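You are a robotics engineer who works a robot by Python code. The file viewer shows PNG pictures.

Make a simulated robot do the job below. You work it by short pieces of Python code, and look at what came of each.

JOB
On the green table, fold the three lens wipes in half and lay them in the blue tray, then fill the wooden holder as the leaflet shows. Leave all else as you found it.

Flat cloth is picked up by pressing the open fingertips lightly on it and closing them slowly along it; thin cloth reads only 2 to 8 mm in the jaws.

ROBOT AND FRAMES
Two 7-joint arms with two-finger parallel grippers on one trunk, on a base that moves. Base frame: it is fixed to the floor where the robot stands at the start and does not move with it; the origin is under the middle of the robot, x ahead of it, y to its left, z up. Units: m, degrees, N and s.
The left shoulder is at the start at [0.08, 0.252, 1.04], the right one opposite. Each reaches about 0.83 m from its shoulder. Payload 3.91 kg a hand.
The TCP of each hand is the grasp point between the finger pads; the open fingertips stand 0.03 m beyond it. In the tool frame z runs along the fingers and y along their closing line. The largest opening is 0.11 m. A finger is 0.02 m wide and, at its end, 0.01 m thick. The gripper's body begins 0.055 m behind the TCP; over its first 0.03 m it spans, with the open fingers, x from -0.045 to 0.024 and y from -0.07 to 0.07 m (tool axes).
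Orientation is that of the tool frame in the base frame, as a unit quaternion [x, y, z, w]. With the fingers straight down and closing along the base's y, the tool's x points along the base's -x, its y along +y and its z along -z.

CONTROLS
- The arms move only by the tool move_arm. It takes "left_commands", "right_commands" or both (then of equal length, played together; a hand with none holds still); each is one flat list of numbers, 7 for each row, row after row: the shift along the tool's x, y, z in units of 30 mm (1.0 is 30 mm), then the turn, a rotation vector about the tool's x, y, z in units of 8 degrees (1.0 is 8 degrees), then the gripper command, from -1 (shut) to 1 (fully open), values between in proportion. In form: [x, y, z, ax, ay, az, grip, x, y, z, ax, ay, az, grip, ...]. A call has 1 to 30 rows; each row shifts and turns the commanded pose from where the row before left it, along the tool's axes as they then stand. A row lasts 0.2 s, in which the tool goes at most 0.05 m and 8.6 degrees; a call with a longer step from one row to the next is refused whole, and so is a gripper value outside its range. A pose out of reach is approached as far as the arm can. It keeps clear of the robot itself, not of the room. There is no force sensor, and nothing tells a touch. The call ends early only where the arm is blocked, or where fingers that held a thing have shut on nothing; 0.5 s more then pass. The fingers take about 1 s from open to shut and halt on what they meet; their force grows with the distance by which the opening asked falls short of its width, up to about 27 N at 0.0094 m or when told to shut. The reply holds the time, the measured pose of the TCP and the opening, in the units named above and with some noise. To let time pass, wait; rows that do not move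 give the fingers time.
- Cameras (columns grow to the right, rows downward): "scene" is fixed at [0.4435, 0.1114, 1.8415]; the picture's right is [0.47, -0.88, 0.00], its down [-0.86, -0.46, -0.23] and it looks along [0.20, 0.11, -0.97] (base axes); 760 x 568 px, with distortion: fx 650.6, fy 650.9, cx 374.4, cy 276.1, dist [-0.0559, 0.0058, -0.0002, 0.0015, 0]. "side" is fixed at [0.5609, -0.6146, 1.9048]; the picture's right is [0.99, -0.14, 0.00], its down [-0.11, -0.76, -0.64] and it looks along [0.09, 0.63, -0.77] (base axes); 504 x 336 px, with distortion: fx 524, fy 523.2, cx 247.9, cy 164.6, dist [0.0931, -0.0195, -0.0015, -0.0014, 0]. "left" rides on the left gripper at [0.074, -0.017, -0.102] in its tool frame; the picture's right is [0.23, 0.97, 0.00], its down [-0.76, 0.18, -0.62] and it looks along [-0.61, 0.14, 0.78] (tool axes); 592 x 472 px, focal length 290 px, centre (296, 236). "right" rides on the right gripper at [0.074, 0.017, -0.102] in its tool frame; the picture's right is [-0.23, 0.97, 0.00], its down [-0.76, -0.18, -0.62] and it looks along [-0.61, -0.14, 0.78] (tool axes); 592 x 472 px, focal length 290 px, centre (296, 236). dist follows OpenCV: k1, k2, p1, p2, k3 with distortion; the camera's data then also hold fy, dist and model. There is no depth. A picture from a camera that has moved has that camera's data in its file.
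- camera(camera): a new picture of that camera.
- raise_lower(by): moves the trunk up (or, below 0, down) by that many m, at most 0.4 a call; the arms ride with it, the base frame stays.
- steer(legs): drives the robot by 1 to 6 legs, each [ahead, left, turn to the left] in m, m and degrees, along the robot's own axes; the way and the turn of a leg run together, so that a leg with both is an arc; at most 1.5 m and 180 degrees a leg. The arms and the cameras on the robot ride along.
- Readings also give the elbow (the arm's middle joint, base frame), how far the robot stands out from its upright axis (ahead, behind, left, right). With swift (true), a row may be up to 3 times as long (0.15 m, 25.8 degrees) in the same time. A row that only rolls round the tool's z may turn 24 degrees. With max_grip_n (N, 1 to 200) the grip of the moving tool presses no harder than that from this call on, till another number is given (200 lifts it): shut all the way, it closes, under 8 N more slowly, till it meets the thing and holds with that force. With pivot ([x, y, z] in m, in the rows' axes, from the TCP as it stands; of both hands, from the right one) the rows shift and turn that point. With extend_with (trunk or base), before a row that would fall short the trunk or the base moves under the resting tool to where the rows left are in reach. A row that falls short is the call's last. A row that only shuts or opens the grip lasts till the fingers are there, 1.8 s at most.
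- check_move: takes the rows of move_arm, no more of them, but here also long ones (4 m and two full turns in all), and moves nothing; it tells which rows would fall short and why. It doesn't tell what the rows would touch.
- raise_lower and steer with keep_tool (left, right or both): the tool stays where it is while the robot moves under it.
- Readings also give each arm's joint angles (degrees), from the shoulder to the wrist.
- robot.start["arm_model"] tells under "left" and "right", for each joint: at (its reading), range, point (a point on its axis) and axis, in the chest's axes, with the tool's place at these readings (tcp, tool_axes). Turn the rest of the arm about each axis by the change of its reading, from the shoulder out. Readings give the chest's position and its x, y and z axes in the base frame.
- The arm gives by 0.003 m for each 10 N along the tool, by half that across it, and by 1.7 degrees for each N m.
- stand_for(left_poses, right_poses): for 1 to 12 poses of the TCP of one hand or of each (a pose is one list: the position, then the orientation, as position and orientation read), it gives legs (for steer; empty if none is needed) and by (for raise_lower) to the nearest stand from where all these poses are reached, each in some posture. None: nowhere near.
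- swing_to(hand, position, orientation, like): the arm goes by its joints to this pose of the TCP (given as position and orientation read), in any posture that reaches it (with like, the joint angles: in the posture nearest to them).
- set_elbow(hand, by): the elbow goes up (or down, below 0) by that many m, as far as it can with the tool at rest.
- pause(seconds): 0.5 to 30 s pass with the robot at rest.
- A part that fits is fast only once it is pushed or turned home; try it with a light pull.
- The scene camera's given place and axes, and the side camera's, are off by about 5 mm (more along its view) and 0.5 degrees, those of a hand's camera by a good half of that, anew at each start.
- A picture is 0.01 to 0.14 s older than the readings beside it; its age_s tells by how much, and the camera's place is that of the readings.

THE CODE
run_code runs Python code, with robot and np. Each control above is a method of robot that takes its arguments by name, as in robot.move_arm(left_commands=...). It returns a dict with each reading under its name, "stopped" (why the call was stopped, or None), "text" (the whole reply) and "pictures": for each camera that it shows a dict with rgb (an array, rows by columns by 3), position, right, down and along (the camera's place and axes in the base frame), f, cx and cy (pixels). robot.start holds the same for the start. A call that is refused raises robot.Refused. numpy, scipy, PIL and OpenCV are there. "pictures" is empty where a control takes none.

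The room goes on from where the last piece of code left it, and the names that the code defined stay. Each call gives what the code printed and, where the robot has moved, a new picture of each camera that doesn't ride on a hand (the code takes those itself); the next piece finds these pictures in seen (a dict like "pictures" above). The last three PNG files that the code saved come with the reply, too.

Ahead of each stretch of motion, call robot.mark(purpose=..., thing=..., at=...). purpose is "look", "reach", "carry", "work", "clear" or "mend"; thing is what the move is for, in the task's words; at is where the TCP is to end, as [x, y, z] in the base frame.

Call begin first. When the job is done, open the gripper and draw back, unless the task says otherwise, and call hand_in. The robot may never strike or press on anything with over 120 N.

Request:
begin()

```text
The code runs in /workdir/runs/start0.
time: 0.0
left_position: [0.55, 0.2186, 1.0231]
left_orientation: [0.002, 1.0, 0.002, 0.003]
left_width: 0.1098
left_joint angles: [150.8, 37.9, -100.5, 88.6, -69.2, 97.0, -130.1]
left_elbow: [0.332, 0.433, 1.164]
right_position: [0.4672, -0.2332, 0.9461]
right_orientation: [0.001, 1.0, 0.001, 0.004]
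right_width: 0.1098
right_joint angles: [136.5, 51.5, -88.8, 114.5, -78.2, 96.6, -116.2]
right_elbow: [0.305, -0.4939, 1.0929]
trunk travel left (down, up): [-0.302, 0.213]
robot x, y, heading: [-0.0005, -0.0038, -0.1]
stands out: [0.6, 0.32, 0.51, 0.56]
chest position: [0.0639, -0.0, 1.0515]
chest axes: [[0.8337, 0.0, -0.5523], [0.0, 1.0, 0.0], [0.5523, 0.0, 0.8337]]
at 0 s; pictures: scene, side
```

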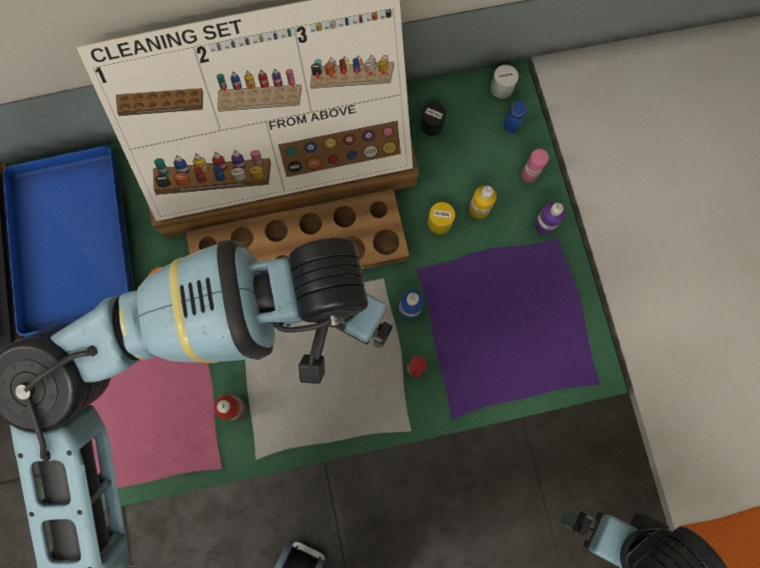

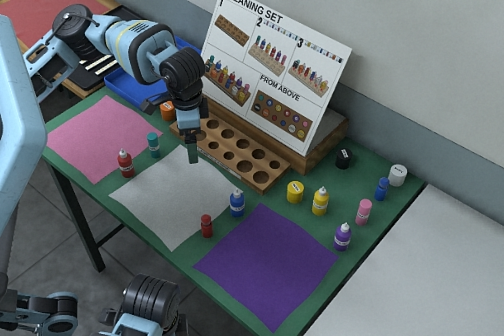

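```python
import json, os
from PIL import Image
s=robot.start
print(s.keys())
for k,v in s.items():
    if k not in('pictures',): print(k, v if k!='arm_model' else json.dumps(v,default=str))
for k,p in s['pictures'].items():
    print(k,{a:(b if a!='rgb' else b.shape) for a,b in p.items()})
print(os.getcwd(), os.listdir('.'))
def save(rgb,name,crop=None,sc=1):
    im=Image.fromarray(np.asarray(rgb).astype(np.uint8))
    if crop: im=im.crop(crop)
    if sc!=1: im=im.resize((int(im.width*sc),int(im.height*sc)),Image.LANCZOS)
    im.save(name)
save(s['pictures']['scene']['rgb'],'a.png',(70,0,430,240),4)
save(s['pictures']['side']['rgb'],'b.png',None,3)
L=robot.camera(camera='left')
print({a:(b if a!='rgb' else b.shape) for a,b in L['pictures']['left'].items()})
save(L['pictures']['left']['rgb'],'c.png',None,2)
```

```text
dict_keys(['stopped', 'text', 'time', 'left_position', 'left_orientation', 'left_width', 'left_joint angles', 'left_elbow', 'right_position', 'right_orientation', 'right_width', 'right_joint angles', 'right_elbow', 'trunk travel left (down, up)', 'robot x, y, heading', 'stands out', 'chest position', 'chest axes', 'pictures', 'arm_model'])
stopped None
text time: 0.0
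left_position: [0.55, 0.2186, 1.0231]
left_orientation: [0.002, 1.0, 0.002, 0.003]
left_width: 0.1098
left_joint angles: [150.8, 37.9, -100.5, 88.6, -69.2, 97.0, -130.1]
left_elbow: [0.332, 0.433, 1.164]
right_position: [0.4672, -0.2332, 0.9461]
right_orientation: [0.001, 1.0, 0.001, 0.004]
right_width: 0.1098
right_joint angles: [136.5, 51.5, -88.8, 114.5, -78.2, 96.6, -116.2]
right_elbow: [0.305, -0.4939, 1.0929]
trunk travel left (down, up): [-0.302, 0.213]
robot x, y, heading: [-0.0005, -0.0038, -0.1]
stands out: [0.6, 0.32, 0.51, 0.56]
chest position: [0.0639, -0.0, 1.0515]
chest axes: [[0.8337, 0.0, -0.5523], [0.0, 1.0, 0.0], [0.5523, 0.0, 0.8337]]
time 0.0
left_position [0.55, 0.2186, 1.0231]
left_orientation [0.002, 1.0, 0.002, 0.003]
left_width 0.1098
left_joint angles [150.8, 37.9, -100.5, 88.6, -69.2, 97.0, -130.1]
left_elbow [0.332, 0.433, 1.164]
right_position [0.4672, -0.2332, 0.9461]
right_orientation [0.001, 1.0, 0.001, 0.004]
right_width 0.1098
right_joint angles [136.5, 51.5, -88.8, 114.5, -78.2, 96.6, -116.2]
right_elbow [0.305, -0.4939, 1.0929]
trunk travel left (down, up) [-0.302, 0.213]
robot x, y, heading [-0.0005, -0.0038, -0.1]
stands out [0.6, 0.32, 0.51, 0.56]
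chest position [0.0639, -0.0, 1.0515]
chest axes [[0.8337, 0.0, -0.5523], [0.0, 1.0, 0.0], [0.5523, 0.0, 0.8337]]
arm_model {"left": {"at": [150.83, 37.86, -100.49, 88.64, -69.21, 96.95, -130.13], "range": [[-66.0, 170.0], [-23.0, 147.0], [-147.0, 147.0], [2.0, 144.0], [-164.0, 164.0], [-115.0, 115.0], [-172.0, 172.0]], "point": [[0.02, 0.182, 0.0], [0.02, 0.252, 0.0], [0.0584, 0.3133, 0.0688], [0.1617, 0.433, 0.2426], [0.2183, 0.3771, 0.3076], [0.3148, 0.218, 0.4026], [0.3456, 0.2182, 0.3569]], "axis": [[0.0, -1.0, 0.0], [-0.8732, 0.0, 0.4874], [-0.3848, -0.6138, -0.6893], [0.8041, 0.1437, -0.5768], [-0.4621, 0.7615, -0.4546], [0.635, 0.6419, 0.4298], [-0.5586, -0.0028, 0.8294]], "slides": [false, false, false, false, false, false, false], "tcp": [0.421, 0.2186, 0.245], "tool_axes": [[-0.8294, 0.0034, -0.5586], [0.0013, 1.0, 0.0043], [0.5586, 0.0028, -0.8294]]}, "right": {"at": [136.53, 51.54, -88.81, 114.52, -78.23, 96.6, -116.18], "range": [[-66.0, 170.0], [-23.0, 147.0], [-147.0, 147.0], [2.0, 144.0], [-164.0, 164.0], [-115.0, 115.0], [-172.0, 172.0]], "point": [[0.02, -0.182, 0.0], [0.02, -0.252, 0.0], [0.0627, -0.3302, 0.0451], [0.1781, -0.4939, 0.1677], [0.2257, -0.42, 0.221], [0.2881, -0.234, 0.2925], [0.3188, -0.2338, 0.2469]], "axis": [[0.0, -1.0, 0.0], [0.7257, 0.0, -0.688], [0.4279, -0.7831, 0.4514], [-0.7368, -0.013, 0.676], [0.2987, 0.8907, 0.3427], [-0.7441, 0.4422, -0.5008], [0.5594, 0.0023, -0.8289]], "slides": [false, false, false, false, false, false, false], "tcp": [0.3943, -0.2335, 0.135], "tool_axes": [[-0.8289, 0.0011, -0.5594], [-0.0004, 1.0, 0.0026], [0.5594, 0.0023, -0.8289]]}}
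scene {'position': array([0.4435, 0.1114, 1.8415]), 'right': array([ 0.4743, -0.8804,  0.    ]), 'down': array([-0.8563, -0.4613, -0.2322]), 'along': array([ 0.2044,  0.1101, -0.9727]), 'f': 650.6, 'cx': 374.4, 'cy': 276.1, 'fy': 650.9, 'dist': array([-0.0559,  0.0058, -0.0002,  0.0015,  0.    ]), 'model': 'radial', 'age_s': 0.038, 'rgb': (568, 760, 3)}
right {'position': array([ 0.393 , -0.2164,  1.047 ]), 'right': array([0.2264, 0.974 , 0.0052]), 'down': array([ 0.7549, -0.1788,  0.631 ]), 'along': array([ 0.6155, -0.139 , -0.7758]), 'f': 290.1, 'cx': 296.0, 'cy': 236.0, 'age_s': 0.042, 'rgb': (472, 592, 3)}
left {'position': array([0.4762, 0.2004, 1.1255]), 'right': array([-0.2257,  0.9742,  0.0011]), 'down': array([0.7556, 0.1744, 0.6314]), 'along': array([ 0.6149,  0.1433, -0.7755]), 'f': 290.1, 'cx': 296.0, 'cy': 236.0, 'age_s': 0.029, 'rgb': (472, 592, 3)}
side {'position': array([ 0.5609, -0.6146,  1.9048]), 'right': array([ 0.9897, -0.1433,  0.    ]), 'down': array([-0.1104, -0.7624, -0.6376]), 'along': array([ 0.0914,  0.631 , -0.7704]), 'f': 524.0, 'cx': 247.9, 'cy': 164.6, 'fy': 523.2, 'dist': array([ 0.0931, -0.0195, -0.0015, -0.0014,  0.    ]), 'model': 'radial', 'age_s': 0.04, 'rgb': (336, 504, 3)}
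/workdir/runs/start0 ['now.json', '.link', '.new', '.mark', '.shown', 'printed.txt', 'pics']
{'position': array([0.4762, 0.2004, 1.1255]), 'right': array([-0.2257,  0.9742,  0.0011]), 'down': array([0.7556, 0.1744, 0.6314]), 'along': array([ 0.6149,  0.1433, -0.7755]), 'f': 290.1, 'cx': 296.0, 'cy': 236.0, 'age_s': 0.029, 'rgb': (472, 592, 3)}
at 0 s; pictures: a.png, b.png, c.png
```

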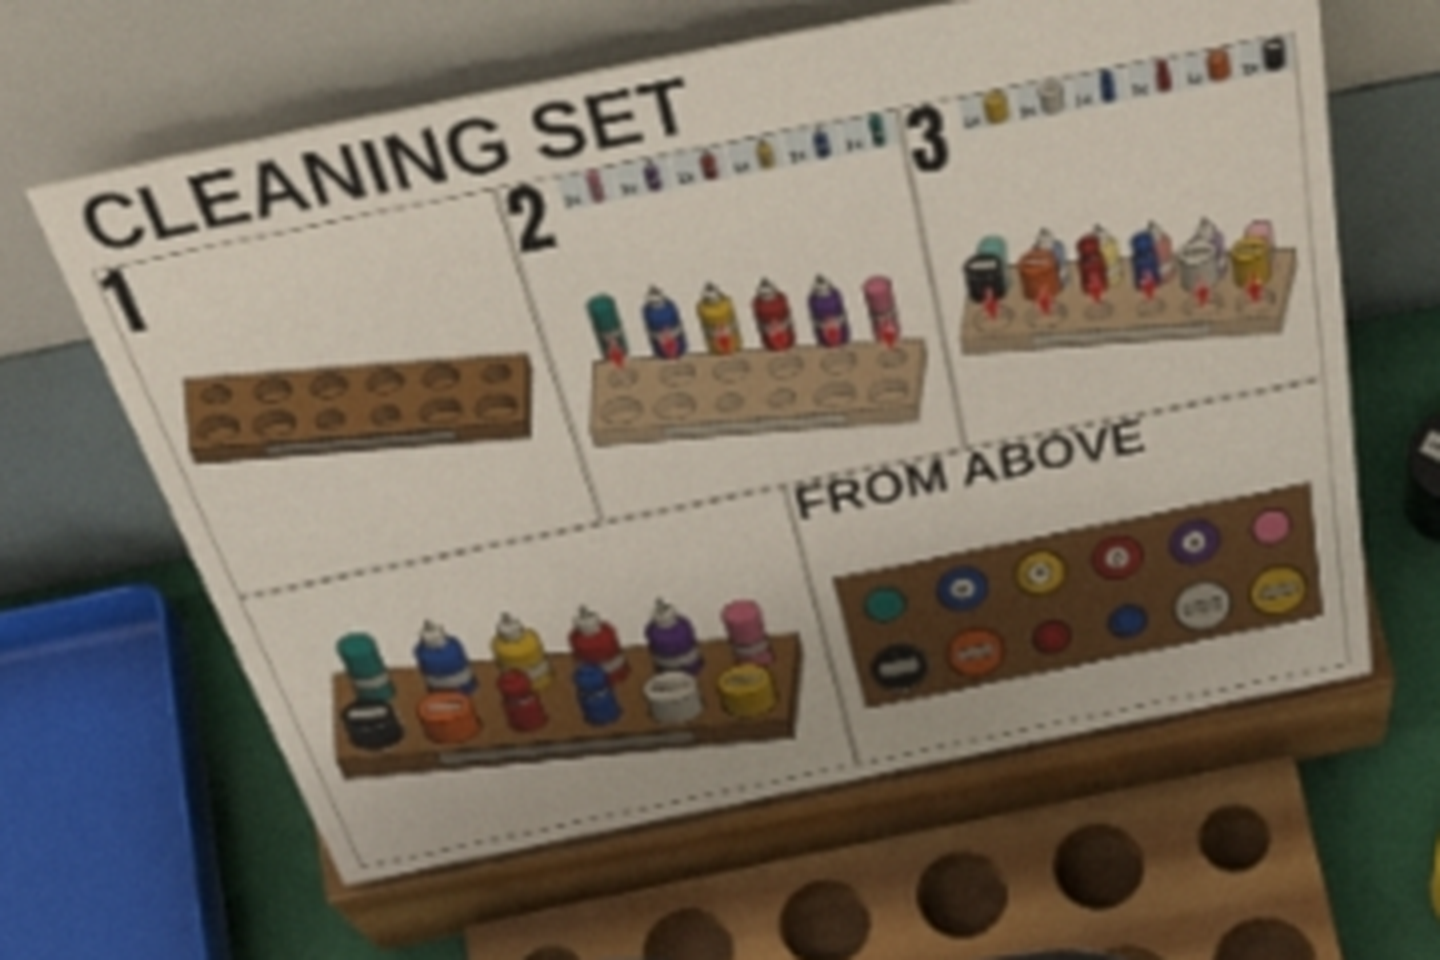

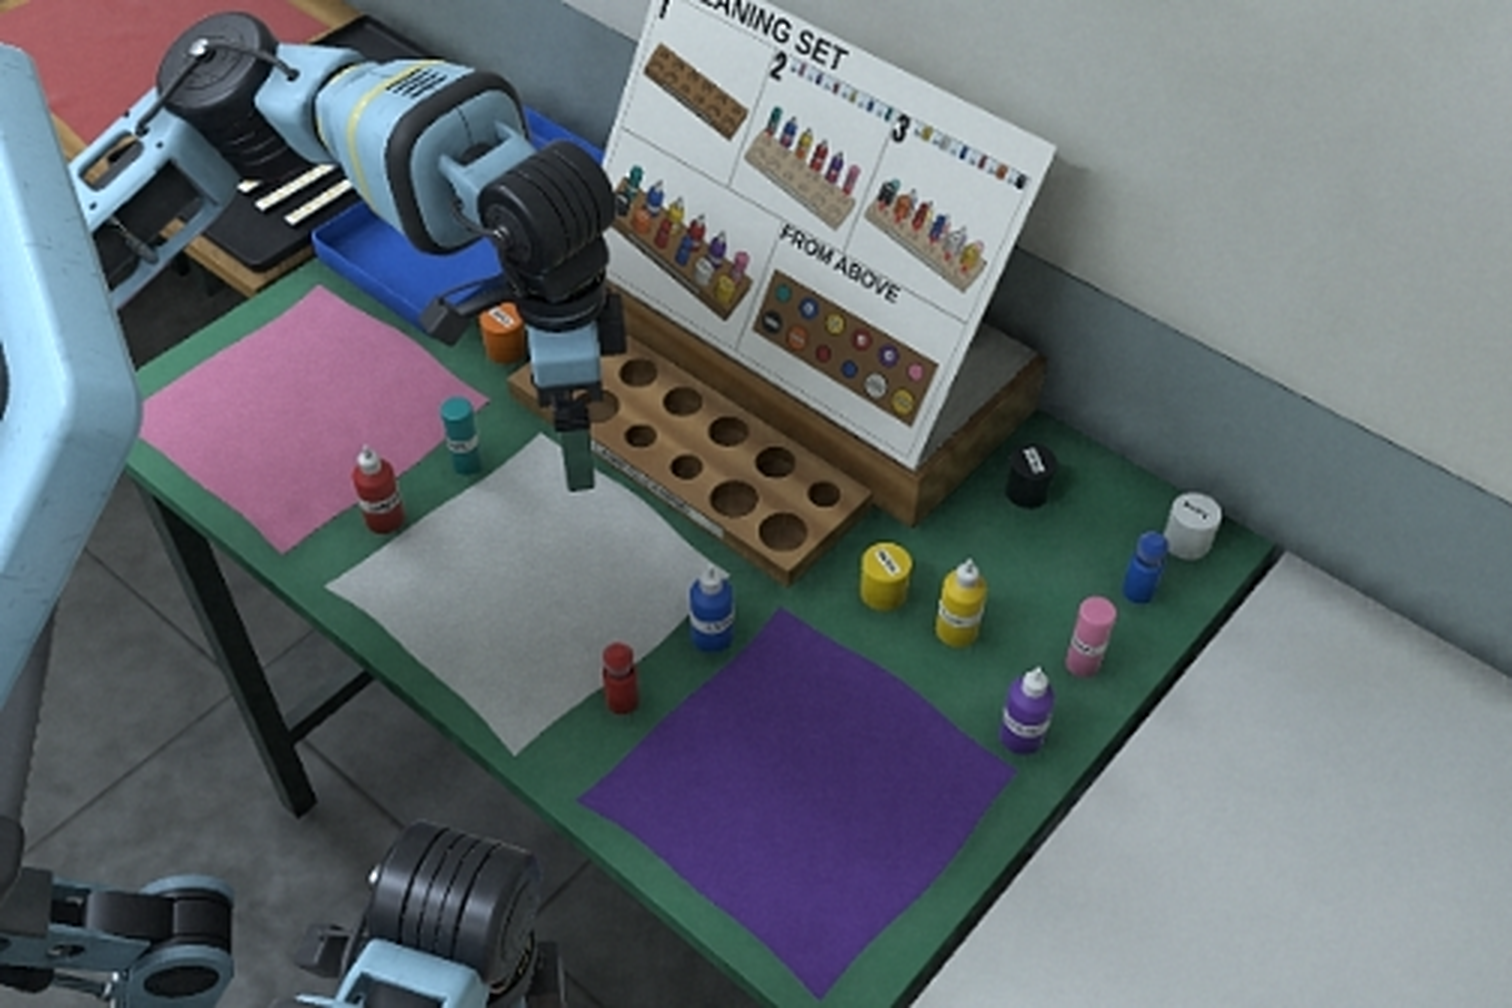

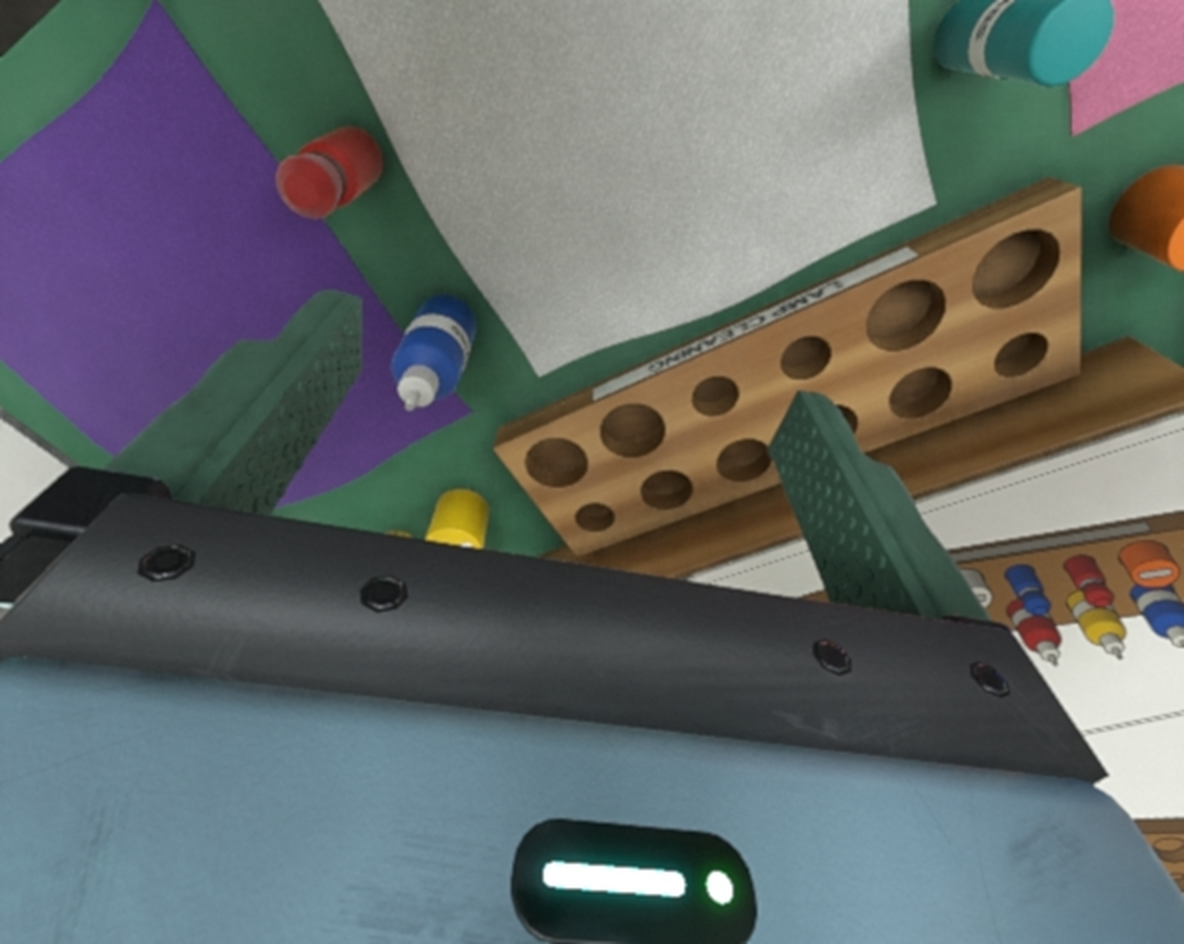

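```python
import cv2, time
from scipy.spatial.transform import Rotation as Rot
from scipy.optimize import least_squares
np.set_printoptions(precision=4,suppress=True,linewidth=150)
def shot(cam,n=1):
    ps=[robot.camera(camera=cam)['pictures'][cam] for _ in range(n)]
    p=dict(ps[-1]); p['rgb']=np.mean([q['rgb'].astype(float) for q in ps],0).clip(0,255).astype(np.uint8)
    return p
def KD(c):
    K=np.array([[c['f'],0,c['cx']],[0,c.get('fy',c['f']),c['cy']],[0,0,1.]])
    return K,np.array(c.get('dist',np.zeros(5)),float)
def RC(c):
    R=np.array([c['right'],c['down'],c['along']],float)
    u,_,v=np.linalg.svd(R); return u@v
def proj(c,P):
    P=np.atleast_2d(np.array(P,float)); K,D=KD(c)
    Q=(P-np.array(c['position']))@RC(c).T
    uv,_=cv2.projectPoints(Q,np.zeros(3),np.zeros(3),K,D)
    return uv[:,0,:]
def ray(c,uv):
    K,D=KD(c)
    n=cv2.undistortPointsIter(np.array(uv,float).reshape(-1,1,2),K,D,None,None,(3,50,1e-9))[:,0,:]
    d=np.c_[n,np.ones(len(n))]@RC(c)
    return d/np.linalg.norm(d,axis=1,keepdims=True)
def onz(c,uv,z):
    d=ray(c,uv); o=np.array(c['position'])
    return np.squeeze(o+d*((z-o[2])/d[:,2])[:,None])
def tri(obs):
    A=np.zeros((3,3));b=np.zeros(3)
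    for c,uv in obs:
        d=ray(c,uv)[0];M=np.eye(3)-np.outer(d,d);A+=M;b+=M@np.array(c['position'])
    P=np.linalg.solve(A,b)
    return P,[np.round(proj(c,P)[0]-uv,1) for c,uv in obs]
def grid(rgb,name,crop,sc,step=20):
    im=np.array(Image.fromarray(rgb).crop(crop).resize((int((crop[2]-crop[0])*sc),int((crop[3]-crop[1])*sc)),Image.BICUBIC))
    for x in range((crop[0]//step+1)*step,crop[2],step):
        X=int((x+0.5-crop[0])*sc); cv2.line(im,(X,0),(X,10),(255,255,0),1); cv2.putText(im,str(x),(X-12,22),0,0.4,(255,255,0),1)
    for y in range((crop[1]//step+1)*step,crop[3],step):
        Y=int((y+0.5-crop[1])*sc); cv2.line(im,(0,Y),(10,Y),(255,255,0),1); cv2.putText(im,str(y),(12,Y+4),0,0.4,(255,255,0),1)
    Image.fromarray(im).save(name)
S0=shot('scene',8); D0=shot('side',8); L0=shot('left',4); R0=shot('right',4)
save(S0['rgb'],'a.png',None,2); save(R0['rgb'],'b.png',None,2)
save(S0['rgb'],'c.png',(400,40,640,280),5)
print(robot.pause.__doc__)
```

```text
None
at 0 s; pictures: a.png, b.png, c.png
```

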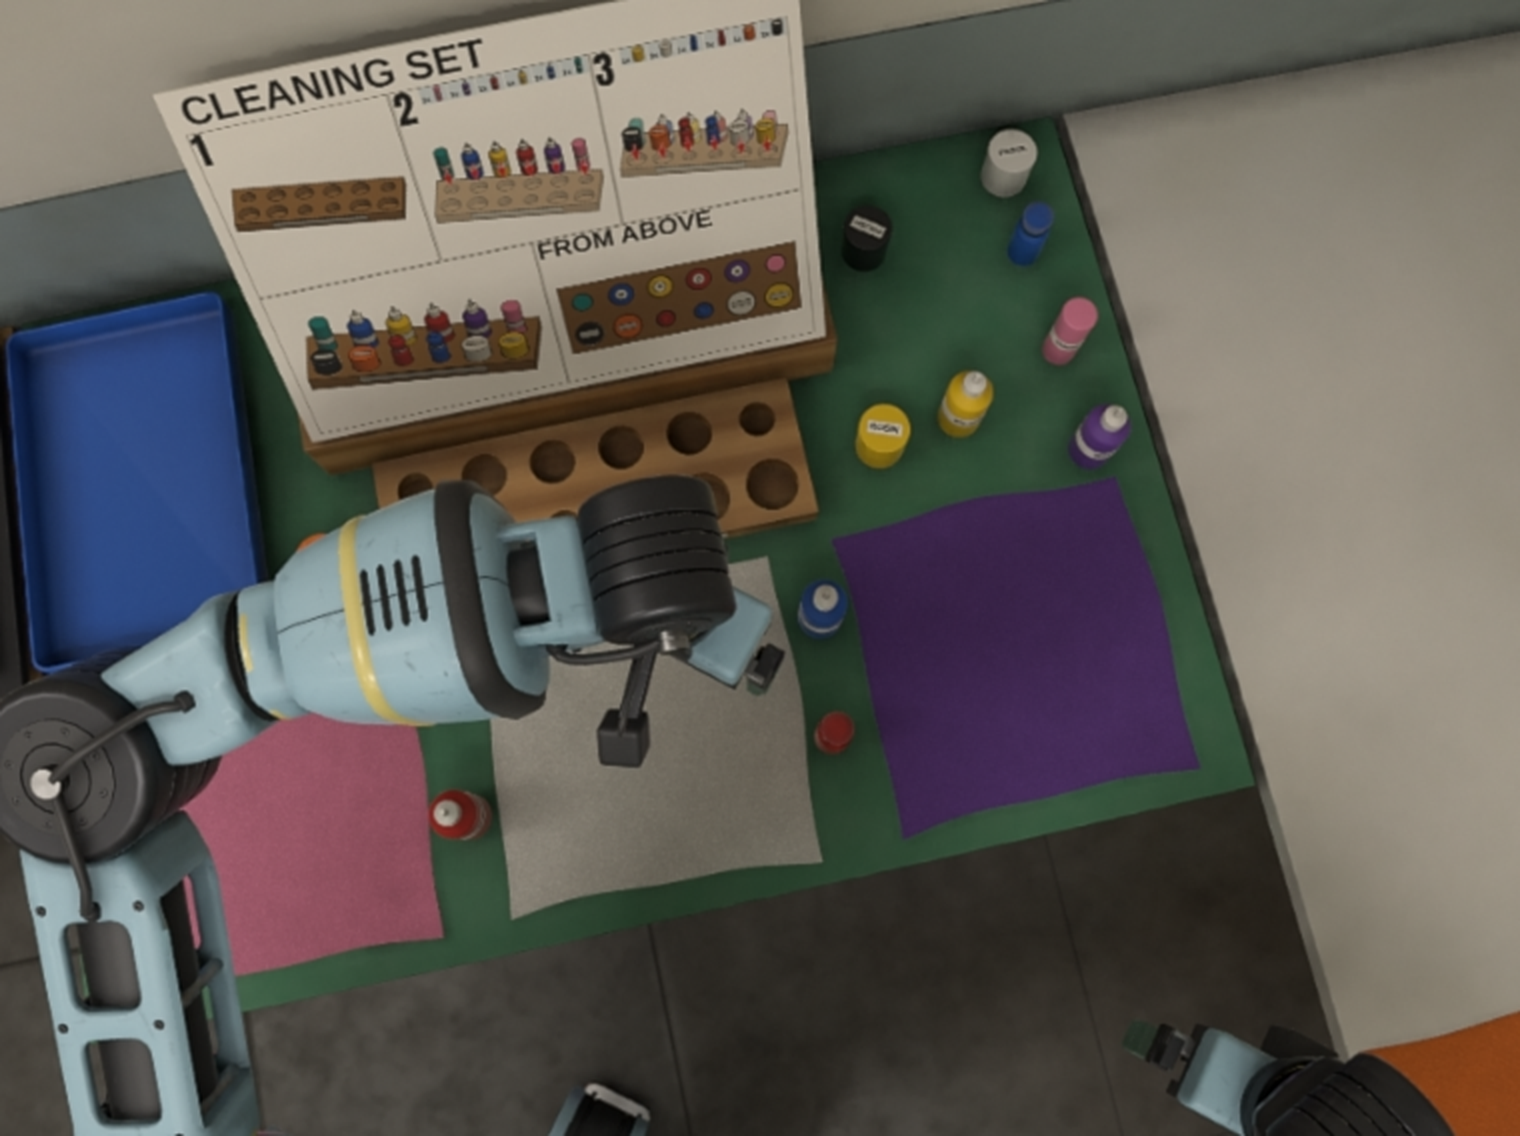

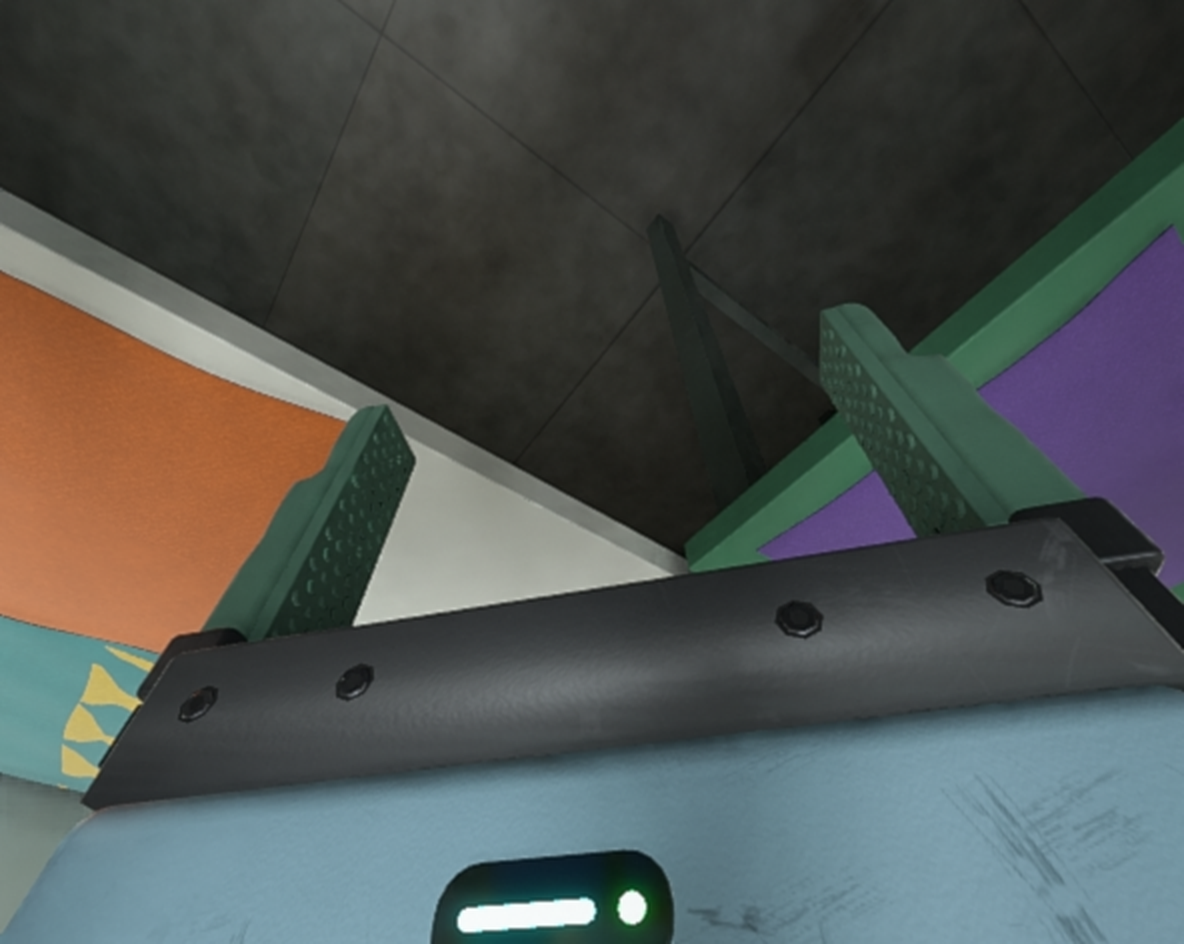

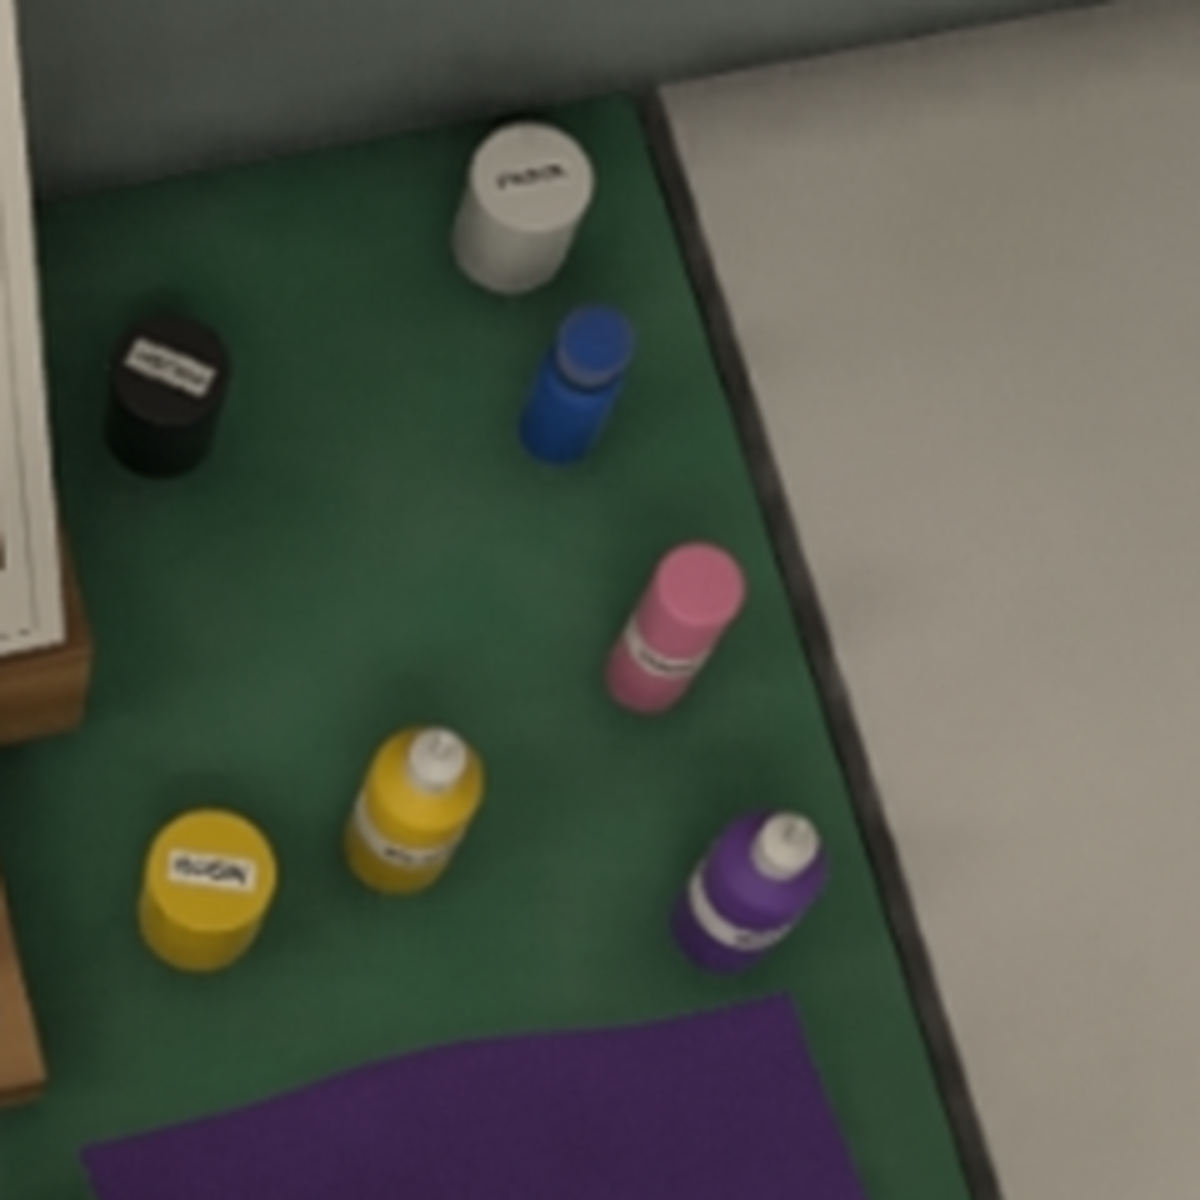

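```python
def u(xy,sc,off=(0,0)): return (np.array(xy,float)+0.5)/sc-0.5+np.array(off)
pts={
'pur_BL':[(S0,u((833,541),2)),(D0,u((781,607),3)),(L0,u((472,411),2))],
'pur_BR':[(S0,u((1116,478),2)),(D0,u((1017,772),3))],
'pur_FR':[(S0,u((1199,767),2)),(D0,u((821,999),3)),(R0,u((757,550),2))],
'pur_FL':[(S0,u((903,838),2)),(D0,u((579,800),3)),(R0,u((1173,225),2))],
'gr_BR':[(S0,u((767,557),2)),(D0,u((730,574),3)),(L0,u((539,376),2))],
'gr_FR':[(S0,u((822,862),2)),(D0,u((516,756),3))],
'gr_FL':[(S0,u((511,918),2)),(D0,u((326,586),3))],
'gr_BL':[(D0,u((541,433),3)),(L0,u((936,204),2))],
'pk_FR':[(S0,u((443,937),2)),(D0,u((283,552),3))],
'pk_BR':[(D0,u((490,402),3)),(L0,u((1072,135),2))],
'hB6':[(S0,u((757,418),2)),(D0,u((824,494),3)),(L0,u((594,517),2))],
'hB5':[(S0,u((689,432),2)),(D0,u((775,462),3)),(L0,u((666,489),2))],
'hB4':[(S0,u((621,447),2)),(D0,u((728,431),3)),(L0,u((743,459),2))],
'hB3':[(S0,u((552,461),2)),(D0,u((682,401),3))],
'hB2':[(S0,u((484,476),2)),(D0,u((637,372),3)),(L0,u((920,391),2))],
'hF6':[(S0,u((772,484),2)),(D0,u((783,531),3)),(L0,u((556,462),2))],
'hF5':[(D0,u((733,498),3)),(L0,u((632,430),2))],
'hF4':[(D0,u((686,466),3)),(L0,u((715,395),2))],
'hF3':[(D0,u((640,435),3)),(L0,u((805,357),2))],
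'leafTL':[(S0,u((154,96),2))],
'leafBR':[(S0,u((826,335),2)),(D0,u((914,470),3))],
'tabFR':[(S0,u((1254,785),2)),(R0,u((691,571),2))],
'tabBR':[(S0,u((1055,117),2)),(D0,u((1277,545),3))],
}
for k,o in pts.items():
    if len(o)>1: print(k,*tri(o))
grid(D0['rgb'],'a.png',(20,0,220,200),7)
grid(D0['rgb'],'b.png',(160,90,340,260),8)
grid(D0['rgb'],'c.png',(270,110,440,280),8)
```

```text
pur_BL [0.707  0.1711 0.7889] [array([1.6, 0.6]), array([ 0.1, -0.6]), array([ 1.3, -0.7])]
pur_BR [ 0.8711 -0.0129  0.7809] [array([-0.2,  0.6]), array([ 0.4, -0.2])]
pur_FR [ 0.6811 -0.1748  0.7891] [array([1.6, 0.2]), array([ 0.2, -1.4]), array([-0.7, -1.9])]
pur_FL [0.5197 0.011  0.7868] [array([ 1.6, -0.4]), array([ 0.4, -0.9]), array([ 0.5, -3.9])]
gr_BR [0.6684 0.2121 0.7905] [array([2. , 0.9]), array([ 0.3, -0.7]), array([ 2. , -0.9])]
gr_FR [0.471  0.0606 0.779 ] [array([-0.1,  0.2]), array([ 0.1, -0. ])]
gr_FL [0.315  0.2569 0.7789] [array([-0.1,  0.3]), array([ 0.2, -0. ])]
gr_BL [0.5147 0.3944 0.7997] [array([ 0.5, -0.5]), array([-0.1, -2. ])]
pk_FR [0.2777 0.296  0.7847] [array([-0.,  0.]), array([ 0., -0.])]
pk_BR [0.4704 0.439  0.802 ] [array([ 0.9, -0.5]), array([ 0.7, -3.4])]
hB6 [0.7632 0.2721 0.8135] [array([2.3, 1.7]), array([ 0.6, -0.7]), array([ 2.5, -0.3])]
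hB5 [0.7259 0.3163 0.8126] [array([2.2, 1.7]), array([ 0.7, -0.5]), array([ 2.8, -0.3])]
hB4 [0.6884 0.3601 0.812 ] [array([2.2, 1.4]), array([ 0.7, -0.3]), array([ 3.3, -0.4])]
hB3 [0.6506 0.4105 0.8052] [array([-0.3,  1. ]), array([ 0.6, -0.3])]
hB2 [0.6133 0.4498 0.809 ] [array([1.7, 1.1]), array([1.1, 0. ]), array([ 4.3, -1.1])]
hF6 [0.7191 0.2347 0.8136] [array([2.1, 1.4]), array([ 0.3, -0.5]), array([ 2.4, -0.2])]
hF5 [0.6792 0.2737 0.8183] [array([ 0.1, -0.2]), array([-0.2, -0.3])]
hF4 [0.6419 0.3161 0.8195] [array([ 0.1, -0.1]), array([-0.1, -0.3])]
hF3 [0.6042 0.3564 0.8231] [array([ 0. , -0.1]), array([-0.1, -0.2])]
leafBR [0.839  0.2542 0.8535] [array([-0.3,  1.2]), array([ 0.7, -0.4])]
tabFR [ 0.6869 -0.2169  0.7954] [array([0.7, 0.1]), array([ 0.7, -0.5])]
tabBR [1.1587 0.1791 0.7827] [array([-0.3,  0.9]), array([ 0.5, -0.3])]
at 0 s; pictures: a.png, b.png, c.png
```

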